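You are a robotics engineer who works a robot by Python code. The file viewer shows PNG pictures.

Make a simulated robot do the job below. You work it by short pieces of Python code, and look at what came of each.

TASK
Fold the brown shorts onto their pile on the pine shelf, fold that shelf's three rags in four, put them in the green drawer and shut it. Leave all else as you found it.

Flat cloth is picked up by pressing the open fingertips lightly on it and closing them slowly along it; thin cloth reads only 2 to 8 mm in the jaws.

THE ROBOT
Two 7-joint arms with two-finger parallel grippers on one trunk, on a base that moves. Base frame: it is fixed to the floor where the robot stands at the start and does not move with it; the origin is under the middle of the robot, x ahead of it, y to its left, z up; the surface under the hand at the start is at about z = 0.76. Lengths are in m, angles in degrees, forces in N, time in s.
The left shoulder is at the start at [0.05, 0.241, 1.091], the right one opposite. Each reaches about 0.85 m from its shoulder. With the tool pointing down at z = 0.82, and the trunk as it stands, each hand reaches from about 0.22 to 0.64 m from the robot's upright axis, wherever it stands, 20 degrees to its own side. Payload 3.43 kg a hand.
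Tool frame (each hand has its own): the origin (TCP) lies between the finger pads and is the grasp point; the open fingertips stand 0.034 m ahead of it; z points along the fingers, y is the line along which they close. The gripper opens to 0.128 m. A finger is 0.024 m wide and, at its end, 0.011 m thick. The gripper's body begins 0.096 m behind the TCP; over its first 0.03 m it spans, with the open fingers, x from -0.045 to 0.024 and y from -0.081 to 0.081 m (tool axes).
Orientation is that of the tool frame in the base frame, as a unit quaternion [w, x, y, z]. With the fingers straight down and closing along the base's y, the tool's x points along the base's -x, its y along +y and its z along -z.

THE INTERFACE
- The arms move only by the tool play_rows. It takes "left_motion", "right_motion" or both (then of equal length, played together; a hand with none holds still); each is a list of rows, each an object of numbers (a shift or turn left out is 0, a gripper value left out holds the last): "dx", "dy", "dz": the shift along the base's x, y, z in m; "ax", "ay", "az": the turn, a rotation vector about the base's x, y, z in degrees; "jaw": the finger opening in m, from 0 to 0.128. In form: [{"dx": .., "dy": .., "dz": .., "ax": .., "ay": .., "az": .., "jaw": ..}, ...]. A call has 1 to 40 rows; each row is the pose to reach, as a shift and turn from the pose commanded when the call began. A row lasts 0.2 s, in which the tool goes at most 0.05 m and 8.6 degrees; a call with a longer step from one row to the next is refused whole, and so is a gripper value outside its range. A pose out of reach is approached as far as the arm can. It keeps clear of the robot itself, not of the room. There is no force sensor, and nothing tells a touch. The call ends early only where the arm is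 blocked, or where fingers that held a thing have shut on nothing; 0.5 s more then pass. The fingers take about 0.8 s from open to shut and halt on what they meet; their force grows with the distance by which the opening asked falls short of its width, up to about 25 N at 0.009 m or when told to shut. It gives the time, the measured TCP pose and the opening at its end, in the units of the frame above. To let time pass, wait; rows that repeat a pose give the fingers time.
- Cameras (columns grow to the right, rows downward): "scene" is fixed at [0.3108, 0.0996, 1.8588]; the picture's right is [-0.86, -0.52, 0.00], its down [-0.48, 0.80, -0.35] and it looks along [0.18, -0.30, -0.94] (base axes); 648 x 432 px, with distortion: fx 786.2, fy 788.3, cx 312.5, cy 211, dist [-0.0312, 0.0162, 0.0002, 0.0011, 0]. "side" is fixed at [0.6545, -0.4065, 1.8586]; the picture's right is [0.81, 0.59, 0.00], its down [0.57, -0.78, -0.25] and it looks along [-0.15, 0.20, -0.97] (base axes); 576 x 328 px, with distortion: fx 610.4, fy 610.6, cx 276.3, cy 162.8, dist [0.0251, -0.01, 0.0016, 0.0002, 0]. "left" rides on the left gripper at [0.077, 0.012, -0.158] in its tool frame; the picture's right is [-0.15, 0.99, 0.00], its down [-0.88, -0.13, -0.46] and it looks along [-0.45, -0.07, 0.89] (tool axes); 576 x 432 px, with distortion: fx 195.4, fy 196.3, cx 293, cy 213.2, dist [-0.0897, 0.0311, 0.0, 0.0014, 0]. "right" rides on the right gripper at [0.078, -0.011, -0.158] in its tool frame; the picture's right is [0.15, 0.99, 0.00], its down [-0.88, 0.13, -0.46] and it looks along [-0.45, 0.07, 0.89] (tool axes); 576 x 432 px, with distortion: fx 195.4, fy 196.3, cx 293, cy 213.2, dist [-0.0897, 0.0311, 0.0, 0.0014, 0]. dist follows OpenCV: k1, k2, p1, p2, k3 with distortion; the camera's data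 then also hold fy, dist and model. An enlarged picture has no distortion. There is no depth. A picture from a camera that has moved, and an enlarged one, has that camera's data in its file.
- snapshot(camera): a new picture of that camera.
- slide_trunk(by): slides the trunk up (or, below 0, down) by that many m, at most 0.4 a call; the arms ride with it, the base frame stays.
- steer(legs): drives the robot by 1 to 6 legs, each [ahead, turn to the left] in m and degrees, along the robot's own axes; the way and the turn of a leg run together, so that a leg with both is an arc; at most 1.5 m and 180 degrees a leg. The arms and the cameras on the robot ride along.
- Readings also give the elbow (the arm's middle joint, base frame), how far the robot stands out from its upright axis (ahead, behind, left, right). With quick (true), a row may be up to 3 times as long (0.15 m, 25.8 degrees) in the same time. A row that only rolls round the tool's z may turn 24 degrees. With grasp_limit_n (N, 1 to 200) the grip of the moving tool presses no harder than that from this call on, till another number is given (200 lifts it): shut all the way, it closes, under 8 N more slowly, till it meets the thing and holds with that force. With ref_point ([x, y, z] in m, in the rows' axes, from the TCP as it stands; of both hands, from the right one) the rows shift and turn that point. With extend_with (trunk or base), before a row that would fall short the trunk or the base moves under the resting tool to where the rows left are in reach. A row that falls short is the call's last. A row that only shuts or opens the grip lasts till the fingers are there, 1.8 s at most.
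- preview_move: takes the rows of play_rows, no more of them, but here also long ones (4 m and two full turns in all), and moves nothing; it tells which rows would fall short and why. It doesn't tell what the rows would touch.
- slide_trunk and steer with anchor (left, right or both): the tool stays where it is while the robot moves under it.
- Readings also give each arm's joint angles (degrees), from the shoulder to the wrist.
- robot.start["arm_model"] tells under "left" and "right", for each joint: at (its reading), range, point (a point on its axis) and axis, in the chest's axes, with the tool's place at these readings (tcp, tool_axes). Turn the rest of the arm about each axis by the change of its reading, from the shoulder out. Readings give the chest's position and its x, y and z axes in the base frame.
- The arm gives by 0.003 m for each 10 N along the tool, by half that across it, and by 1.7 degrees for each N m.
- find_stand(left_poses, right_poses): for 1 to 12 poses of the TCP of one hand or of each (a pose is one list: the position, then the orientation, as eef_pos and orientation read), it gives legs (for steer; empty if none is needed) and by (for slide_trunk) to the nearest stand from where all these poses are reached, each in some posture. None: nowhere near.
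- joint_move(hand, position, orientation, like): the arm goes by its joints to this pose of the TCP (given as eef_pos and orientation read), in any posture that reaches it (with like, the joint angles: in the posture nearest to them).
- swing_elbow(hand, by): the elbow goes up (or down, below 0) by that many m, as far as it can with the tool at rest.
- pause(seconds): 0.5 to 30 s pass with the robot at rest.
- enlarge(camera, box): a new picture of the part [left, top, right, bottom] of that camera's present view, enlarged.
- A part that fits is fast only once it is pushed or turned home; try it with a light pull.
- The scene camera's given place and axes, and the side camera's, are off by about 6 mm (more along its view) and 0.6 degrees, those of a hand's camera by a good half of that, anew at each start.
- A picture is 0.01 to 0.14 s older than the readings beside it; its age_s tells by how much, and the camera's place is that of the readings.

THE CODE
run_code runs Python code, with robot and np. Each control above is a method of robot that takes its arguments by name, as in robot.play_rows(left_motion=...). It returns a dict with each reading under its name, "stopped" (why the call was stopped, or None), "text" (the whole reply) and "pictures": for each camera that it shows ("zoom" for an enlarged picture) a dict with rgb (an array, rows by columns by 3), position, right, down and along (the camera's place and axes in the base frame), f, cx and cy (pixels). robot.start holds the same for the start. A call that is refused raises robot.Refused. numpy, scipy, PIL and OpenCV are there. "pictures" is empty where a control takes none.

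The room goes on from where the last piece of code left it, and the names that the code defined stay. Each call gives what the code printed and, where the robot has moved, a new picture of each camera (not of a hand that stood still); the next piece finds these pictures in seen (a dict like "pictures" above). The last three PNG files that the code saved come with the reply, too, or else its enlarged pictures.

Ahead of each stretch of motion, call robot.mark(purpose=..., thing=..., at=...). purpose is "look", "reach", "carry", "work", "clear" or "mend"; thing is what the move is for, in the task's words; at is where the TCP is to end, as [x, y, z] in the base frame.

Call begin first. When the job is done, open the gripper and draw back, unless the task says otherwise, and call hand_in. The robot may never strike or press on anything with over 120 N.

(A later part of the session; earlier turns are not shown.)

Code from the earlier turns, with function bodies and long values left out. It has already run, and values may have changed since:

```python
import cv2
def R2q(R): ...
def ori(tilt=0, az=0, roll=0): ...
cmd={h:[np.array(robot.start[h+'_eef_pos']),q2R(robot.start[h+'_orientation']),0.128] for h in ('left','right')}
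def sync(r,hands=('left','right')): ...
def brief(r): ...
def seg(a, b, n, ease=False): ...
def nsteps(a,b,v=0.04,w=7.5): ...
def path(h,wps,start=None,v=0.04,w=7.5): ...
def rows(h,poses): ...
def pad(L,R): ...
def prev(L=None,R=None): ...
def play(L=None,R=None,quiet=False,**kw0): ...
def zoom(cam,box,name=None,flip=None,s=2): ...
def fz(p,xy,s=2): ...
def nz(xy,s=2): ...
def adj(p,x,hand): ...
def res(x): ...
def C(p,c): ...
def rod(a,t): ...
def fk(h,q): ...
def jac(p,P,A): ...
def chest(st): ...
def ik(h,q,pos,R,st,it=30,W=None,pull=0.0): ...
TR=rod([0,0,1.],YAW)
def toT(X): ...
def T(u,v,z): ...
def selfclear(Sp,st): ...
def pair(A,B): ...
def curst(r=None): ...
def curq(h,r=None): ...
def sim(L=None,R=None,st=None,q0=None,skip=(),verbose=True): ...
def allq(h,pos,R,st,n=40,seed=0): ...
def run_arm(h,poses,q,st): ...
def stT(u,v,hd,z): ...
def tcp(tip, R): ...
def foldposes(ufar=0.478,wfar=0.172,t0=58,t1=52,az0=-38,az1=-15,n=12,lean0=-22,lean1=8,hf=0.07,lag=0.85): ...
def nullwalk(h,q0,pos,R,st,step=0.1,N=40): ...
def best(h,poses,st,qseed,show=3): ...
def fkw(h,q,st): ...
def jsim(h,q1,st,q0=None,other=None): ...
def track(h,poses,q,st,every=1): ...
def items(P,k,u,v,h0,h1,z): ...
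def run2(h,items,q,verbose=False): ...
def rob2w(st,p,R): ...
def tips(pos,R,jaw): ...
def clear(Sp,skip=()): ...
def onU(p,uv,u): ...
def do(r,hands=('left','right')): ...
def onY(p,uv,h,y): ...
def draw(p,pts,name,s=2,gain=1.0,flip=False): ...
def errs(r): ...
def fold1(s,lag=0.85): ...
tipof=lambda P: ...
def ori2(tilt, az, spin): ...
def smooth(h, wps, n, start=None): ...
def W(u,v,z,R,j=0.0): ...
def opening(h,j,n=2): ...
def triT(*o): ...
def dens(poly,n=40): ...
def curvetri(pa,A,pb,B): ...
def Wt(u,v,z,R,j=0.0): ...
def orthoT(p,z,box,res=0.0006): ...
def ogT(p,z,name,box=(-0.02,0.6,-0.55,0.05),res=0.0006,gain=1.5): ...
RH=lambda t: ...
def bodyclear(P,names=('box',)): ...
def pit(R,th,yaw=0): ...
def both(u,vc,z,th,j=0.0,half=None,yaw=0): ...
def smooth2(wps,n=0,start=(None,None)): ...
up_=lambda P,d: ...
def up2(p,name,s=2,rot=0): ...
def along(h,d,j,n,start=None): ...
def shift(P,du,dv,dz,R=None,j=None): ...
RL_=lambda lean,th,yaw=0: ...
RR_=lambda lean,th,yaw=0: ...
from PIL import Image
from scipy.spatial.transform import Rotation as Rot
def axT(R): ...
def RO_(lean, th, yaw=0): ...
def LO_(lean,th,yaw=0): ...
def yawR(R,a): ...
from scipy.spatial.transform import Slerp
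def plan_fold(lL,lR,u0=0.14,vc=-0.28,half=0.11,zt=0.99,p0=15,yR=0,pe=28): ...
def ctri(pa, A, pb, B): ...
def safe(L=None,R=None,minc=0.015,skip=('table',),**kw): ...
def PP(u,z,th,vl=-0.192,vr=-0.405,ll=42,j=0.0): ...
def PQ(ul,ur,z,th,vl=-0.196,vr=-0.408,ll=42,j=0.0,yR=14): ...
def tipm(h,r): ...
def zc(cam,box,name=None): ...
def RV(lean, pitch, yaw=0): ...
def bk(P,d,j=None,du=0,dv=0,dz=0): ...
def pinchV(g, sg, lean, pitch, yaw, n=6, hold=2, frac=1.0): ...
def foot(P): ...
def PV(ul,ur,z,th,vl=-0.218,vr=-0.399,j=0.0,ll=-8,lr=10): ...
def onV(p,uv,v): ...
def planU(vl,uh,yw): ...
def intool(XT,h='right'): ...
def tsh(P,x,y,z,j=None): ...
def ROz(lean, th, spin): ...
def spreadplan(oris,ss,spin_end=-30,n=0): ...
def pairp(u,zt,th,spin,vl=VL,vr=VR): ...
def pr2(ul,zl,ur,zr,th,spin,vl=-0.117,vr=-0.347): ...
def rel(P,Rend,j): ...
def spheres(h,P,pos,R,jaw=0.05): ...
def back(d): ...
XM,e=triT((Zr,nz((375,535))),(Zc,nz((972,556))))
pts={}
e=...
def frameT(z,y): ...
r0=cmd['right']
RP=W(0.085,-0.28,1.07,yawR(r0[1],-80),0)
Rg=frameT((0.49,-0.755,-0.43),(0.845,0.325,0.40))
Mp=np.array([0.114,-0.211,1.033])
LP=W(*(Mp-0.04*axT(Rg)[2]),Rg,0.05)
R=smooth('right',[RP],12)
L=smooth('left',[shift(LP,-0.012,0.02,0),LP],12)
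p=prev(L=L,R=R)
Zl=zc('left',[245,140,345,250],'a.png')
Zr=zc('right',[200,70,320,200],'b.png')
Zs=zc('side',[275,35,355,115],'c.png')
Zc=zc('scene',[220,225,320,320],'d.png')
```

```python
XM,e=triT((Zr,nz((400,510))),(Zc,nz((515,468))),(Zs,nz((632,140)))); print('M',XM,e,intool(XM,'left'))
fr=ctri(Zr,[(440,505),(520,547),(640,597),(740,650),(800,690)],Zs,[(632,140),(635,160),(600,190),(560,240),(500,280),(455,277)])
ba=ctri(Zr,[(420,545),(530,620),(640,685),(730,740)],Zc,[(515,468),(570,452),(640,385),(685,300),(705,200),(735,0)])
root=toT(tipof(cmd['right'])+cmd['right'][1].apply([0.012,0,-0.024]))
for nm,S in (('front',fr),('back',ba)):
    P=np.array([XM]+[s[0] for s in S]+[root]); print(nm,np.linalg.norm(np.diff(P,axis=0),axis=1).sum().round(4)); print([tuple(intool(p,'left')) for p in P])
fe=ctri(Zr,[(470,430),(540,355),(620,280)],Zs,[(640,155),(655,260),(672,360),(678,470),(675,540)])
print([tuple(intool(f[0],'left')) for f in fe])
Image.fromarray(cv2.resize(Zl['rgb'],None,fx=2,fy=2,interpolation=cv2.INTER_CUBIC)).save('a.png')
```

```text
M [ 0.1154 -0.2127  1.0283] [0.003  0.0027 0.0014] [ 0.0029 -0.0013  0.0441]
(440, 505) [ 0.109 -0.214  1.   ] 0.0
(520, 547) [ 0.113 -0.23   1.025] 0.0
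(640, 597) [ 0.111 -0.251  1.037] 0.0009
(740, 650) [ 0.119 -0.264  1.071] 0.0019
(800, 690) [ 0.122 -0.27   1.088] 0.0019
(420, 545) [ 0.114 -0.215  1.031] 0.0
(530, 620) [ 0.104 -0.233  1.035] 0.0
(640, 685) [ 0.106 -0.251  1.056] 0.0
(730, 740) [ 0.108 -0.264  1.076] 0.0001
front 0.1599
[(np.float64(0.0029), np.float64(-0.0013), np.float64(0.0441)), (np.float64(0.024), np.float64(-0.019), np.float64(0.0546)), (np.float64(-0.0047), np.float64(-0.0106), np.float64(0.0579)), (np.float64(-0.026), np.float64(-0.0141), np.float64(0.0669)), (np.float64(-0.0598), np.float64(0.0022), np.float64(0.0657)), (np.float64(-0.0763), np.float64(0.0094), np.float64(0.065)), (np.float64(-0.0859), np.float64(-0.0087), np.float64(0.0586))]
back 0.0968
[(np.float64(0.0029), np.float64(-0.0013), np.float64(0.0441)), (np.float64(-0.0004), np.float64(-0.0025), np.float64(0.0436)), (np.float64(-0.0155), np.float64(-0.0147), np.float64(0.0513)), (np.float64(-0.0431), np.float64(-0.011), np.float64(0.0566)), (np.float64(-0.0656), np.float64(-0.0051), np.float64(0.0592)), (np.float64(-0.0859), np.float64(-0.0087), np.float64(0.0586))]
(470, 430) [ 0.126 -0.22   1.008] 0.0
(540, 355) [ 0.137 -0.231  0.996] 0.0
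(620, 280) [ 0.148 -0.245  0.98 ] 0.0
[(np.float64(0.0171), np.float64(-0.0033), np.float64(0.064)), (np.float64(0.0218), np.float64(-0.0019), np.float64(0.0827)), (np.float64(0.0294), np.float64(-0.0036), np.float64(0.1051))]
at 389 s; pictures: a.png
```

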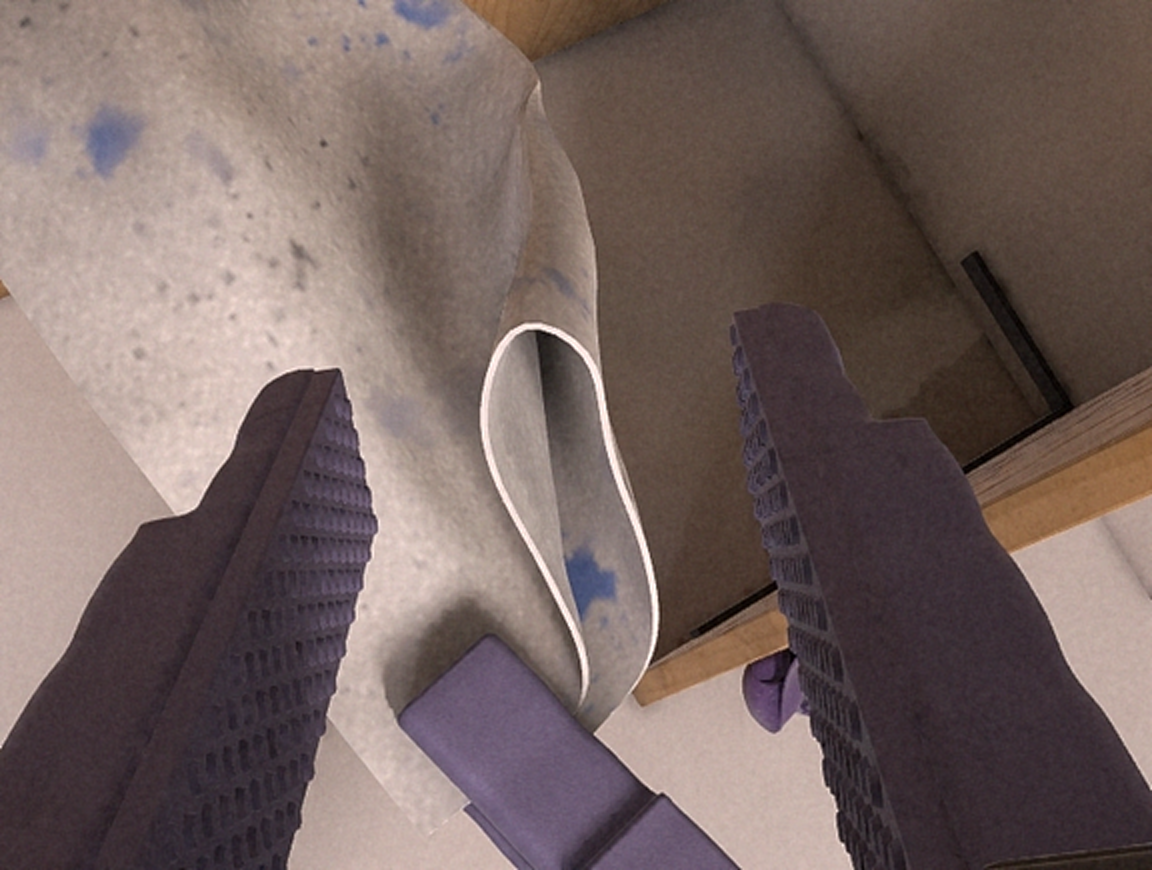

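```python
l0=cmd['left']
tipG=tipof(l0)+l0[1].apply([-0.013,-0.005,0.072])
for ro in (6,-6):
    Rn=l0[1]*Rot.from_euler('z',ro,degrees=True)
    G=(tipG-Rn.apply([0,0,0.034]),Rn,0.05)
    L=smooth('left',[bk(G,0.04),G],5); print(ro); sim(L=L); prev(L=L)
```

```text
6
{'l.lim': (1.146, 0), 'pair': (0.044, 3)} n 5
  q {'left': array([  58.,   43.,  -69.,  116., -131.,   36.,  170.]), 'right': array([ 113.,    3., -112.,   57.,  -57.,  101.,   45.])}
every row is in reach
-6
{'l.lim': (1.146, 0), 'pair': (0.037, 3)} n 5
  q {'left': array([  45.,   37.,  -52.,  116., -129.,   46.,  169.]), 'right': array([ 113.,    3., -112.,   57.,  -57.,  101.,   45.])}
every row is in reach
at 389 s; pictures: scene, side
```

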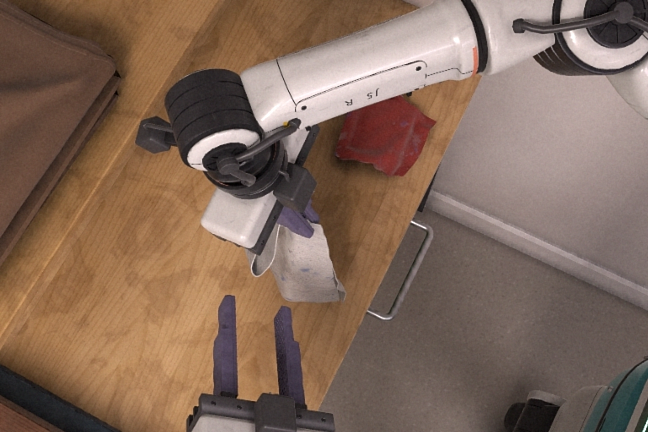

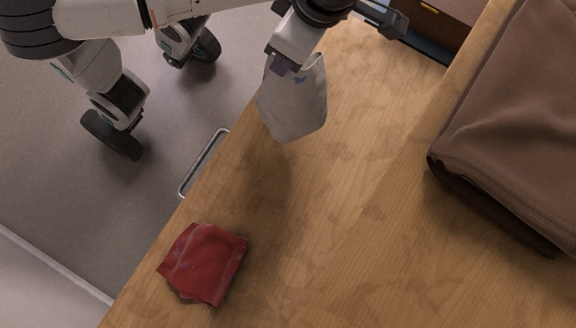

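```python
Rn=l0[1]*Rot.from_euler('z',6,degrees=True)
G=(tipG-Rn.apply([0,0,0.034]),Rn,0.048)
L=smooth('left',[bk(G,0.04),G],5)
r=play(L=L)
Zl=zc('left',[245,140,345,250],'a.png')
Zr=zc('right',[200,70,320,200],'b.png')
Zc=zc('scene',[220,225,320,320],'d.png')
```

```text
t 390.9 stopped None base [-0.039, -0.0839, 1.5] chest [-0.0418, -0.0836, 1.2262] out [0.64, 0.28, 0.49, 0.31]
  left [0.4726, -0.0714, 1.0417] z_t [ 0.55 -0.72 -0.43] gap 0.0473 elbow [0.19, 0.343, 1.061] q [46.6, 38.2, -54.6, 116.2, -129.6, 44.0, 159.3]
  right [0.4622, -0.1296, 1.1027] z_t [-0.19 -0.16 -0.97] gap 0.0028 elbow [0.304, -0.313, 1.34] q [112.8, 2.9, -111.5, 57.3, -57.3, 100.6, 45.3]
at 391 s; pictures: scene, left, side, a.png, b.png, d.png
```

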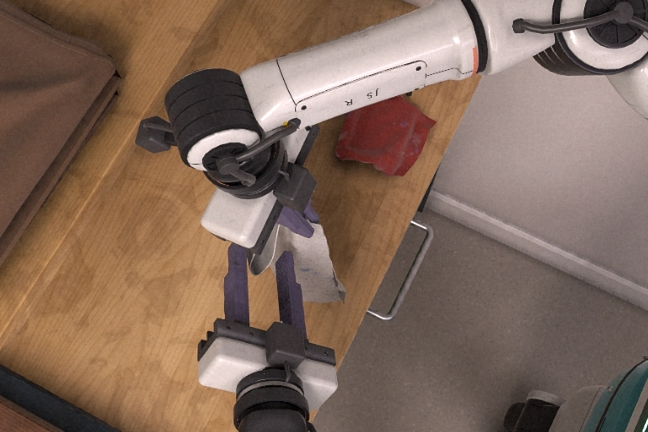

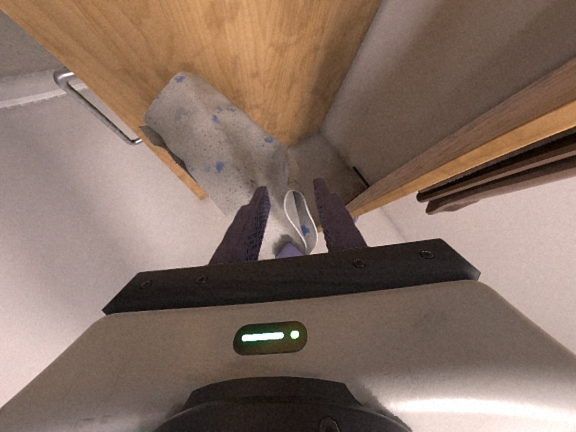

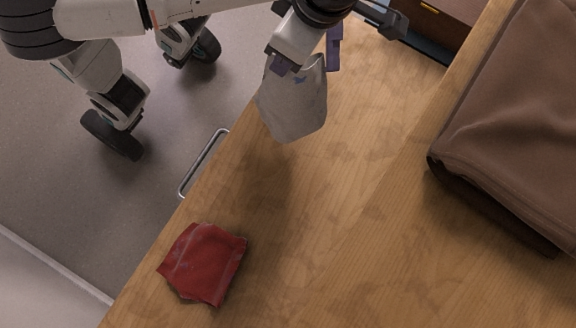

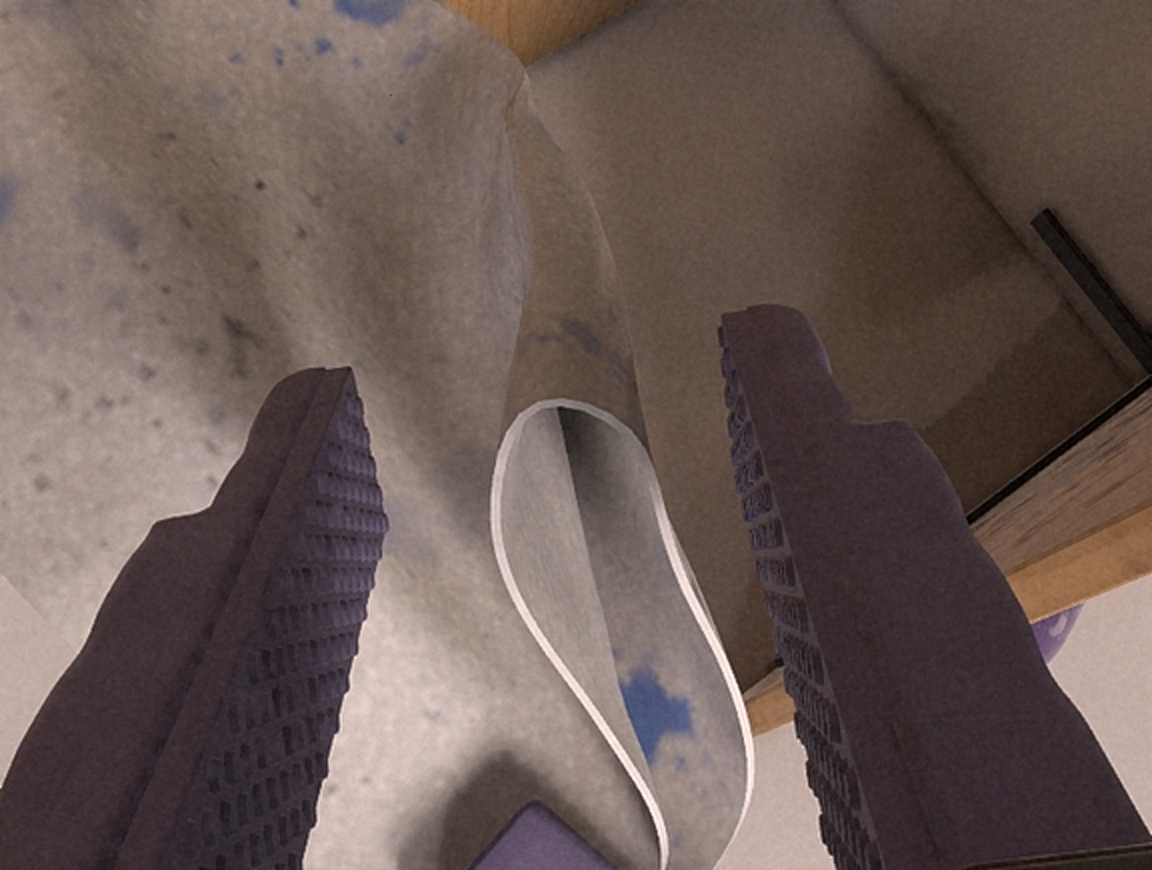

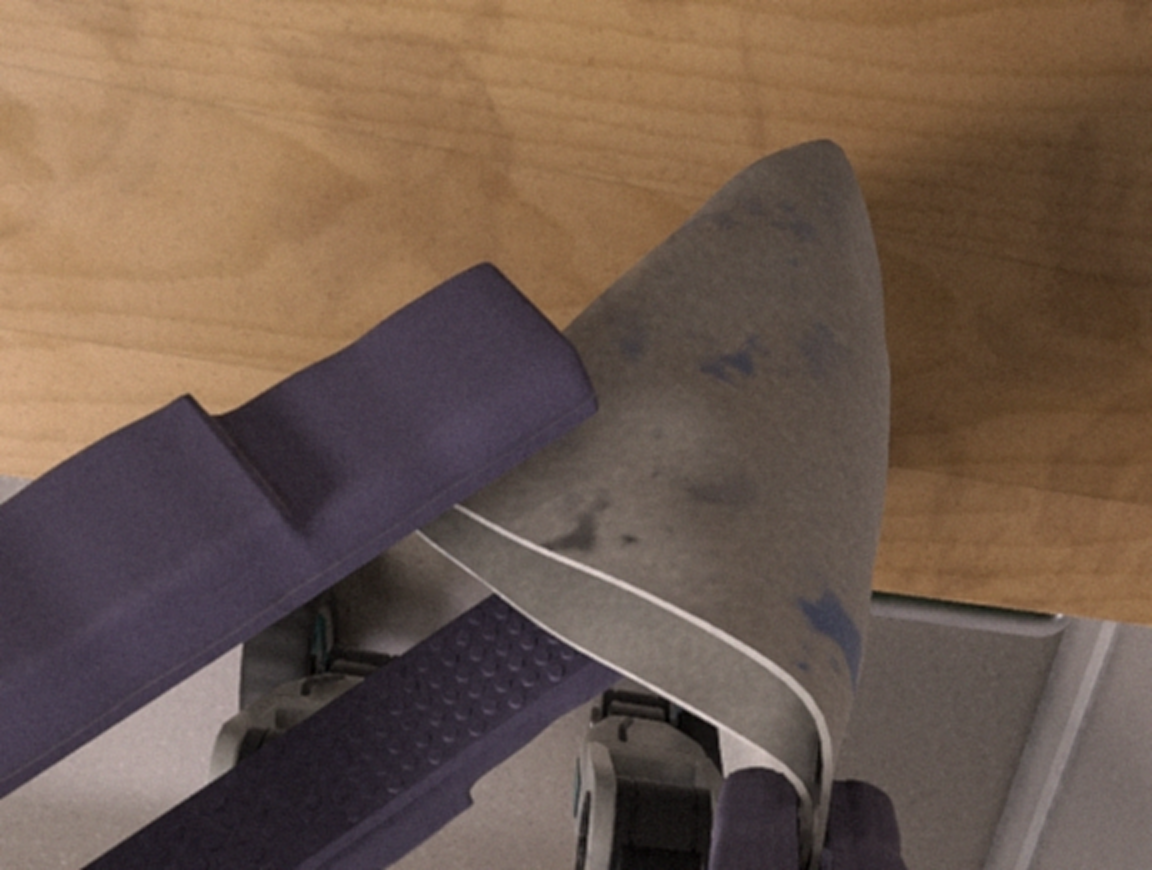

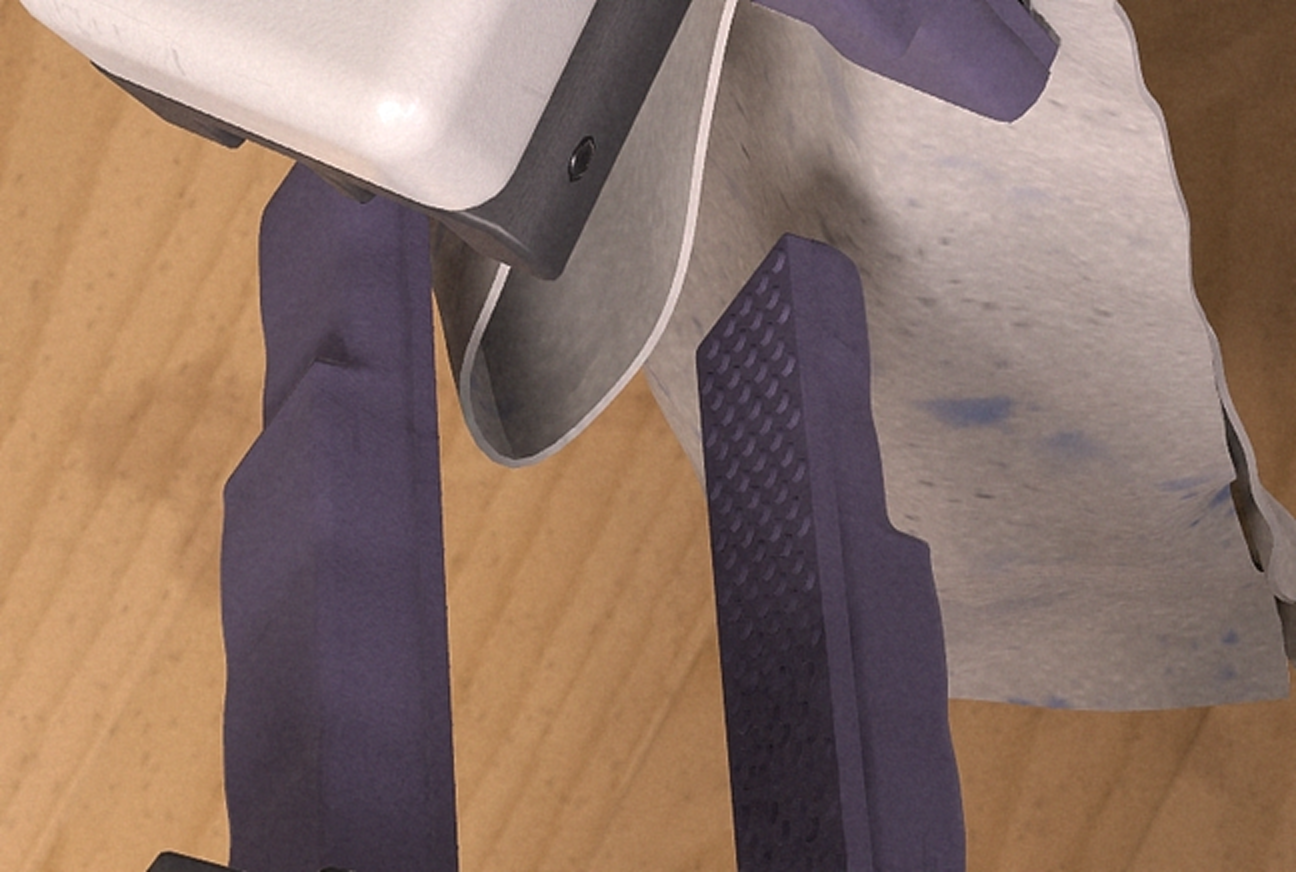

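```python
G=tsh(cmd['left'],0,0.003,0,0.0)
robot.mark(purpose='reach',thing='white rag',at=list(G[0]))
r=play(L=seg(cmd['left'],G,5)+[G])
def pairM(u,zt,th,vl=-0.068,gap=0.075,ll=26,lr=16,dul=0,dur=0):
    return (W(u+dul,vl,zt-0.022,LO_(ll,th,0),0),W(u+dur,vl-gap,zt-0.024,RR_(lr,th,0),0))
l0,r0=cmd['left'],cmd['right']
Lend,Rend=pairM(0.03,1.06,8,vl=-0.10)
slL=Slerp([0,1],Rot.concatenate([l0[1],Lend[1]])); slR=Slerp([0,1],Rot.concatenate([r0[1],Rend[1]]))
# points where the top edge leaves each finger
oL=np.array([-0.012,0,-0.02]); oR=np.array([0.012,0,-0.024])
eL=lambda P:tipof(P)+P[1].apply(oL); eR=lambda P:tipof(P)+P[1].apply(oR)
print('edge dist now',np.linalg.norm(eL(l0)-eR(r0)),'end',np.linalg.norm(eL(Lend)-eR(Rend)))
wps=[]
for s in (0.25,0.5,0.75,1):
    tl=tipof(l0)+(tipof(Lend)-tipof(l0))*s; tr=tipof(r0)+(tipof(Rend)-tipof(r0))*s
    Rl,Rr=slL(s),slR(s); wps.append(((tl-Rl.apply([0,0,0.034]),Rl,0),(tr-Rr.apply([0,0,0.034]),Rr,0)))
L,R=smooth2(wps,0)
print(np.round([np.linalg.norm(eL(a)-eR(b)) for a,b in zip(L,R)],3))
sim(L=L,R=R); p=prev(L=L,R=R)
Zr=zc('right',[200,70,320,200],'b.png')
```

```text
t 393.4 stopped None base [-0.039, -0.0839, 1.5] chest [-0.0417, -0.0836, 1.2265] out [0.64, 0.28, 0.49, 0.31]
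  left [0.4753, -0.0703, 1.0436] z_t [ 0.55 -0.72 -0.43] gap 0.0028 elbow [0.189, 0.34, 1.056] q [45.6, 37.5, -52.7, 115.7, -128.7, 45.0, 157.5]
  right [0.4622, -0.1297, 1.1025] z_t [-0.19 -0.16 -0.97] gap 0.0028 elbow [0.304, -0.313, 1.34] q [112.7, 2.9, -111.6, 57.4, -57.3, 100.6, 45.3]
edge dist now 0.06126738236244 end 0.06807252206451729
[0.059 0.058 0.056 0.055 0.055 0.056 0.056 0.058 0.06  0.062 0.065 0.068]
{'pair': (0.035, 10)} n 12
  q {'left': array([ 67.,  49., -52., 118., -91.,  88., 155.]), 'right': array([108.,  20., -99., 103., -78.,  67., -13.])}
every row is in reach
at 393 s; pictures: scene, left, side, b.png
```

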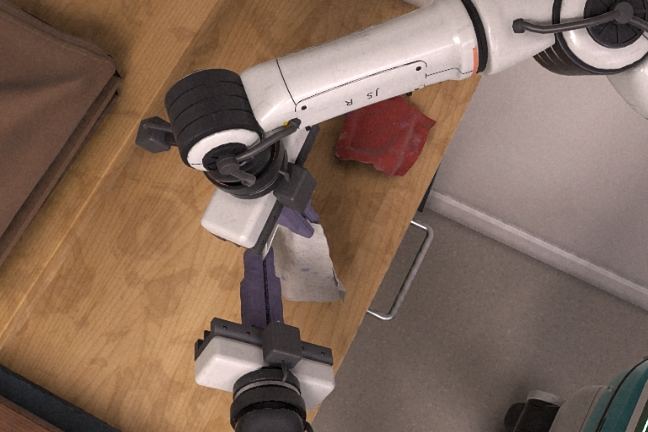

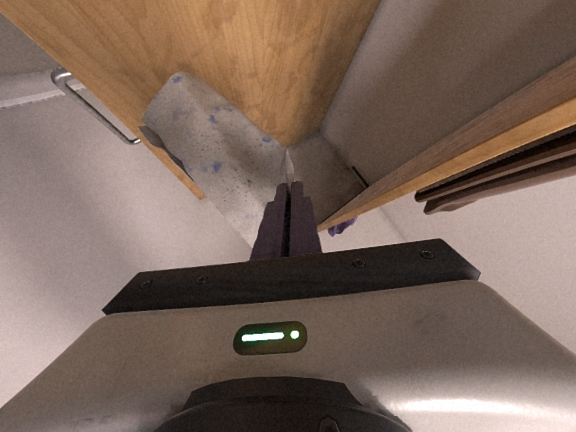

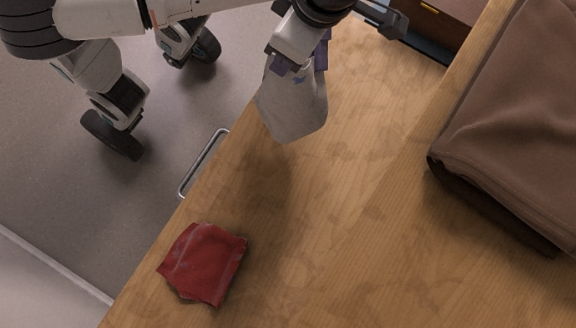

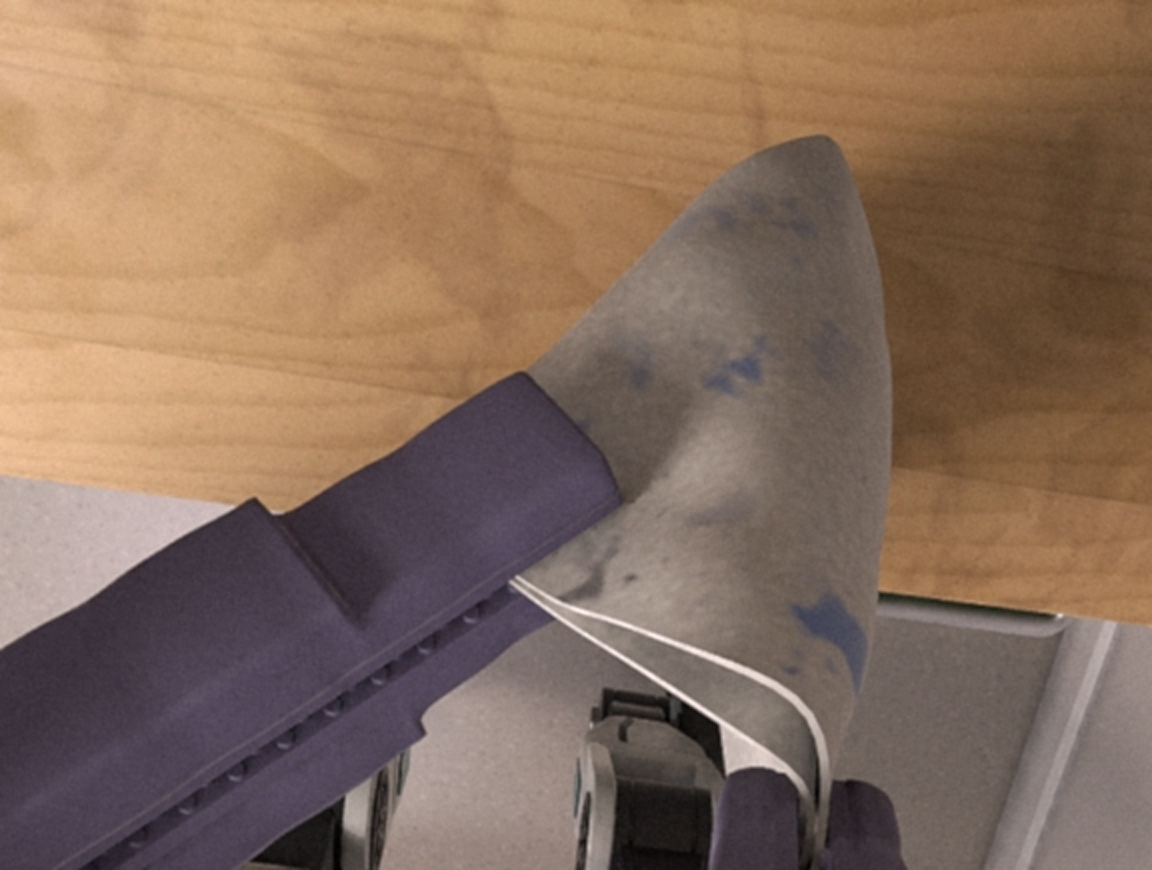

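```python
def pairM(u,zt,th,vl=-0.068,gap=0.072,ll=27,lr=17,dul=0,dur=0):
    return (W(u+dul,vl,zt-0.021,LO_(ll,th,0),0),W(u+dur,vl-gap,zt-0.024,RR_(lr,th,0),0))
Lend,Rend=pairM(-0.035,1.045,6,vl=-0.075)
slL=Slerp([0,1],Rot.concatenate([l0[1],Lend[1]])); slR=Slerp([0,1],Rot.concatenate([r0[1],Rend[1]]))
wps=[]
for s in (0.25,0.5,0.75,1):
    tl=tipof(l0)+(tipof(Lend)-tipof(l0))*s; tr=tipof(r0)+(tipof(Rend)-tipof(r0))*s
    Rl,Rr=slL(s),slR(s); wps.append(((tl-Rl.apply([0,0,0.034]),Rl,0),(tr-Rr.apply([0,0,0.034]),Rr,0)))
L,R=smooth2(wps,14)
print(np.round([np.linalg.norm(eL(a)-eR(b)) for a,b in zip(L,R)],3))
safe(L=L,R=R,minc=0.02); p=prev(L=L,R=R); assert 'every row is in reach' in p['text']
robot.mark(purpose='work',thing='white rag',at=list(L[-1][0]))
r=play(L=L,R=R)
```

```text
[0.059 0.058 0.056 0.055 0.055 0.054 0.054 0.055 0.056 0.057 0.059 0.061
 0.063 0.066]
{'pair': (0.036, 4)} n 14
  q {'left': array([ 60.,  60., -48., 131., -86.,  84., 158.]), 'right': array([109.,  17., -99., 112., -81.,  64.,   0.])}
every row is in reach
t 396.7 stopped None base [-0.039, -0.0839, 1.5] chest [-0.0416, -0.0838, 1.2269] out [0.43, 0.28, 0.57, 0.37]
  left [0.3167, 0.075, 1.054] z_t [ 0.13 -0.45 -0.89] gap 0.0028 elbow [0.146, 0.424, 1.154] q [59.7, 60.1, -47.4, 131.6, -86.5, 83.9, 157.8]
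  right [0.3236, -0.0211, 1.0527] z_t [ 0.07  0.3  -0.95] gap 0.0028 elbow [0.303, -0.39, 1.32] q [108.5, 17.5, -98.8, 111.8, -80.4, 63.4, -0.4]
at 397 s; pictures: scene, right, left, side
```

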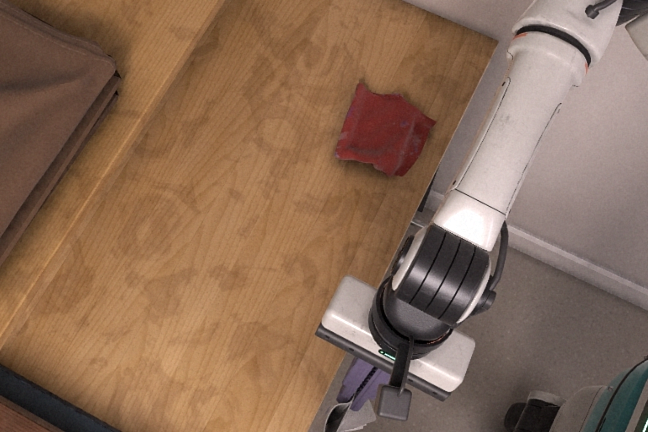

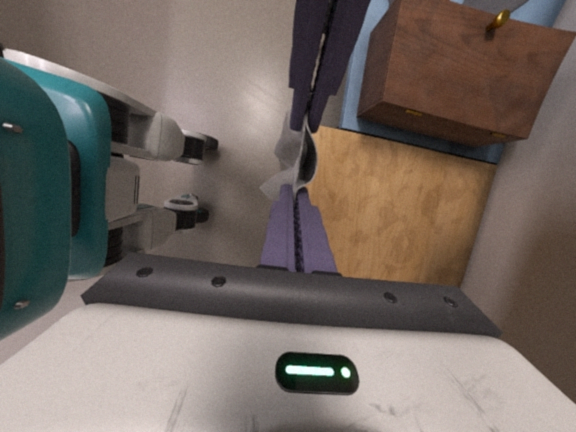

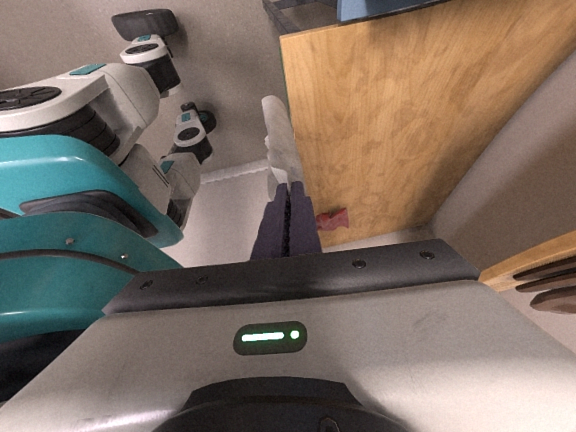

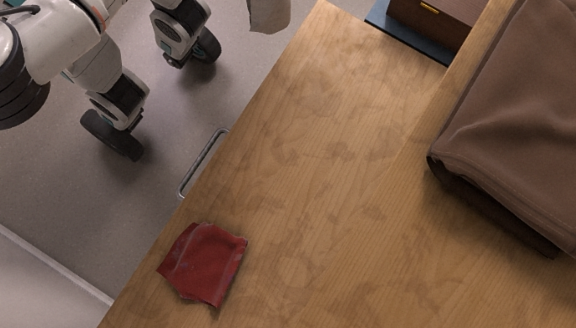

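```python
Zl=zc('left',[225,80,345,215],'a.png')
Zr=zc('right',[235,100,345,215],'b.png')
Zs=zc('side',[225,0,315,55],'c.png')
```

```text
at 399 s; pictures: a.png, b.png, c.png
```

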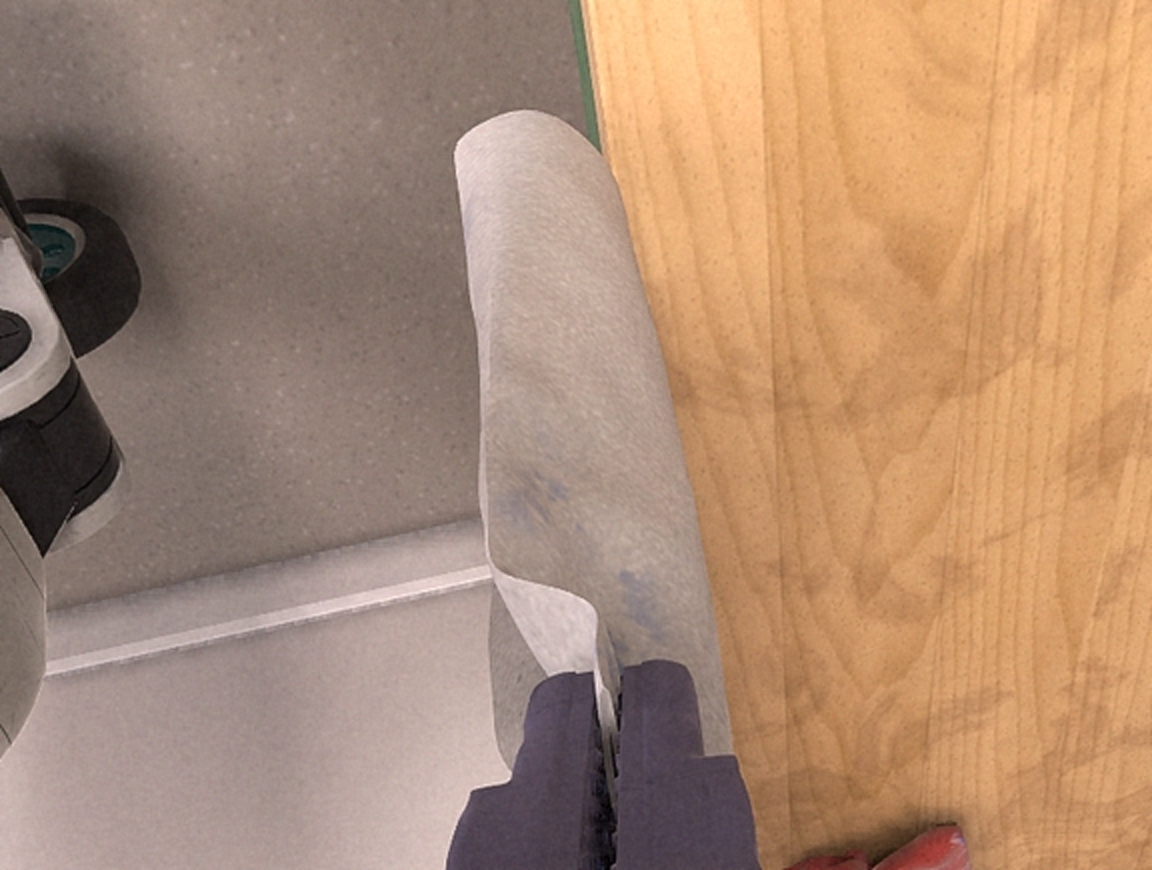

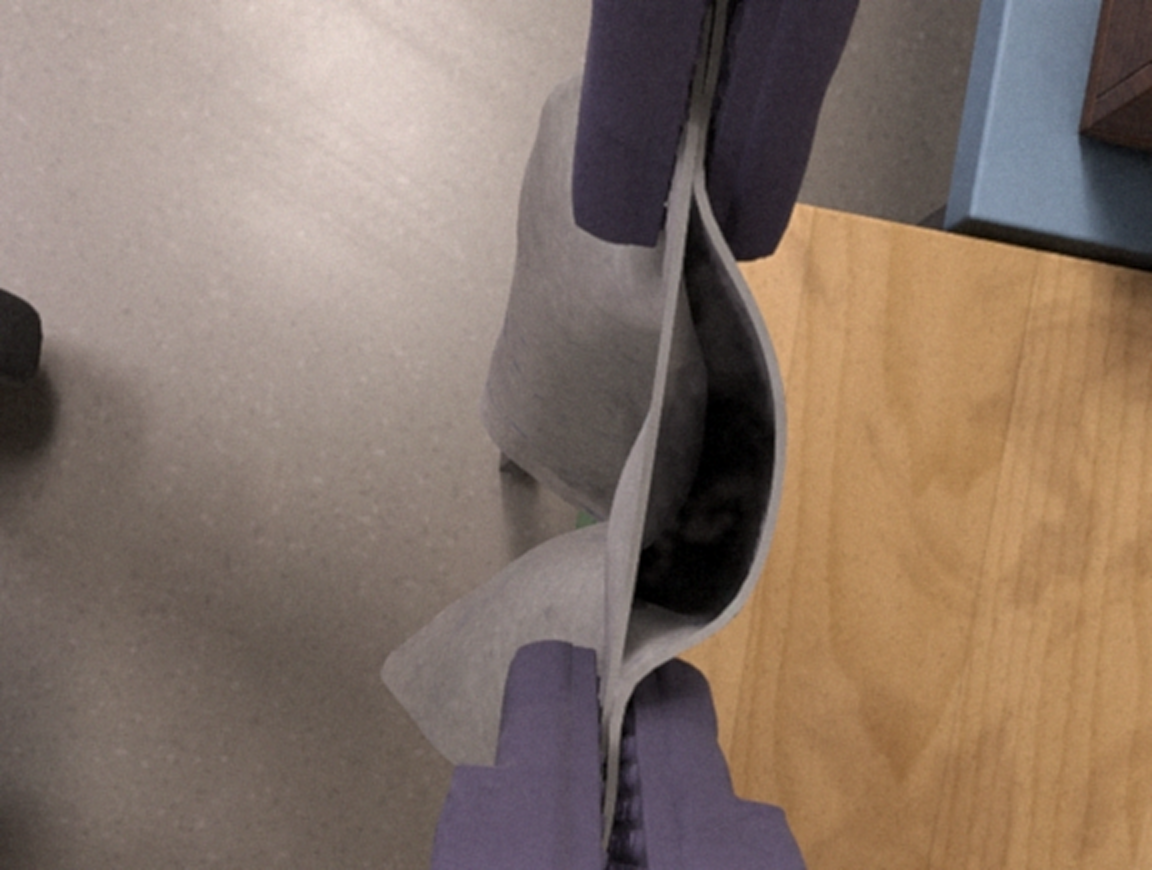

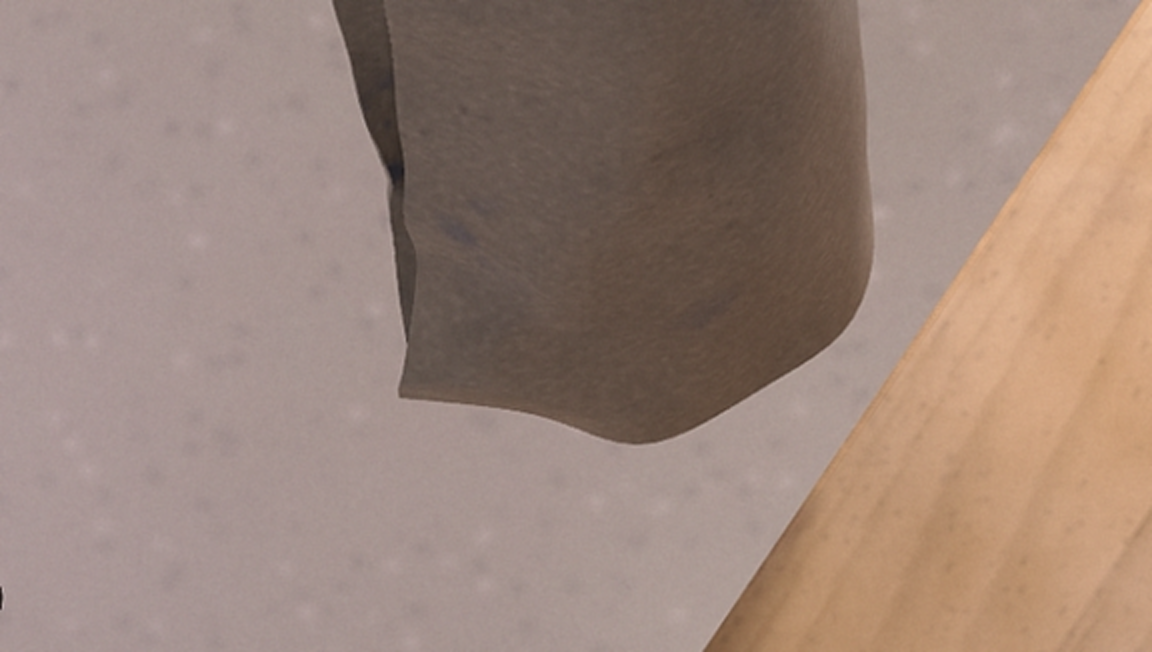

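```python
def pairM(u,zt,th,vl=-0.068,ll=27,lr=5,st=16,D=0.0655,dul=0,dur=0):
    Rl=LO_(ll,th+st/2,0); Rr=RR_(lr,th-st/2,0)
    el=T(u+dul,vl+0.002,zt); er=T(u+dur,vl+0.002-np.sqrt(D*D-(dul-dur)**2),zt)
    tl=el-Rl.apply(oL); tr=er-Rr.apply(oR)
    return ((tl-Rl.apply([0,0,0.034]),Rl,0),(tr-Rr.apply([0,0,0.034]),Rr,0))
print(toT(eL(cmd['left'])),toT(eR(cmd['right'])))
for ll,lr,st in ((27,17,0),(27,8,0),(27,5,16),(27,3,20),(27,5,-16),(30,5,16),(27,0,24)):
    a,b=pairM(-0.035,1.045,8,-0.079,ll,lr,st); print(ll,lr,st,end=' '); q,d=sim(L=[a],R=[b],verbose=False); print(d['pair'],toT(tipof(a)).round(3),toT(tipof(b)).round(3))
```

```text
[-0.0374 -0.0766  1.0471] [-0.0378 -0.1425  1.0473]
27 17 0 (0.042, 0) [-0.032 -0.075  1.022] [-0.031 -0.147  1.019]
27 8 0 (0.012, 0) [-0.032 -0.075  1.022] [-0.031 -0.151  1.02 ]
27 5 16 (0.021, 0) [-0.029 -0.075  1.023] [-0.035 -0.152  1.02 ]
27 3 20 (0.024, 0) [-0.028 -0.075  1.023] [-0.036 -0.153  1.02 ]
27 5 -16 (0.021, 0) [-0.035 -0.075  1.022] [-0.028 -0.152  1.021]
30 5 16 (0.028, 0) [-0.029 -0.077  1.023] [-0.035 -0.152  1.02 ]
27 0 24 (0.025, 0) [-0.027 -0.075  1.023] [-0.037 -0.154  1.021]
at 399 s; pictures: none, as the robot has not moved
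```

```python
import functools
pm=functools.partial(pairM,vl=-0.070,ll=27,lr=3,st=20,D=0.066)
wps=[pairM(-0.04,1.02,9,-0.075,27,11,14),pm(-0.045,0.965,10)]
L,R=smooth2(wps,6)
print(np.round([np.linalg.norm(eL(a)-eR(b)) for a,b in zip(L,R)],3))
safe(L=L,R=R,minc=0.015); p=prev(L=L,R=R); assert 'every row is in reach' in p['text']
robot.mark(purpose='work',thing='white rag',at=list(L[-1][0]))
r=play(L=L,R=R)
Zl=zc('left',[225,80,345,215],'a.png')
Zr=zc('right',[235,100,345,215],'b.png')
Zs=zc('side',[225,0,335,75],'c.png')
```

```text
[0.065 0.065 0.065 0.065 0.065 0.066]
{'l.err': (-0.002, 5), 'l.lim': (1.759, 4), 'pair': (0.025, 5)} n 6
  q {'left': array([  42.,   70.,  -54.,  142., -114.,   63.,  156.]), 'right': array([ 104.,    3., -106.,   99.,  -79.,   70.,   -0.])}
every row is in reach
t 400.4 stopped None base [-0.039, -0.0839, 1.5] chest [-0.0417, -0.0838, 1.2269] out [0.43, 0.28, 0.59, 0.3]
  left [0.3067, 0.0831, 0.9712] z_t [ 0.33 -0.44 -0.84] gap 0.0028 elbow [0.082, 0.448, 1.146] q [41.1, 70.5, -52.9, 142.4, -114.2, 62.9, 155.4]
  right [0.3163, -0.0113, 0.9741] z_t [-0.01  0.06 -1.  ] gap 0.0028 elbow [0.318, -0.314, 1.292] q [103.0, 3.3, -105.8, 99.2, -79.0, 70.2, -0.5]
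at 401 s; pictures: scene, right, left, side, a.png, b.png, c.png
```

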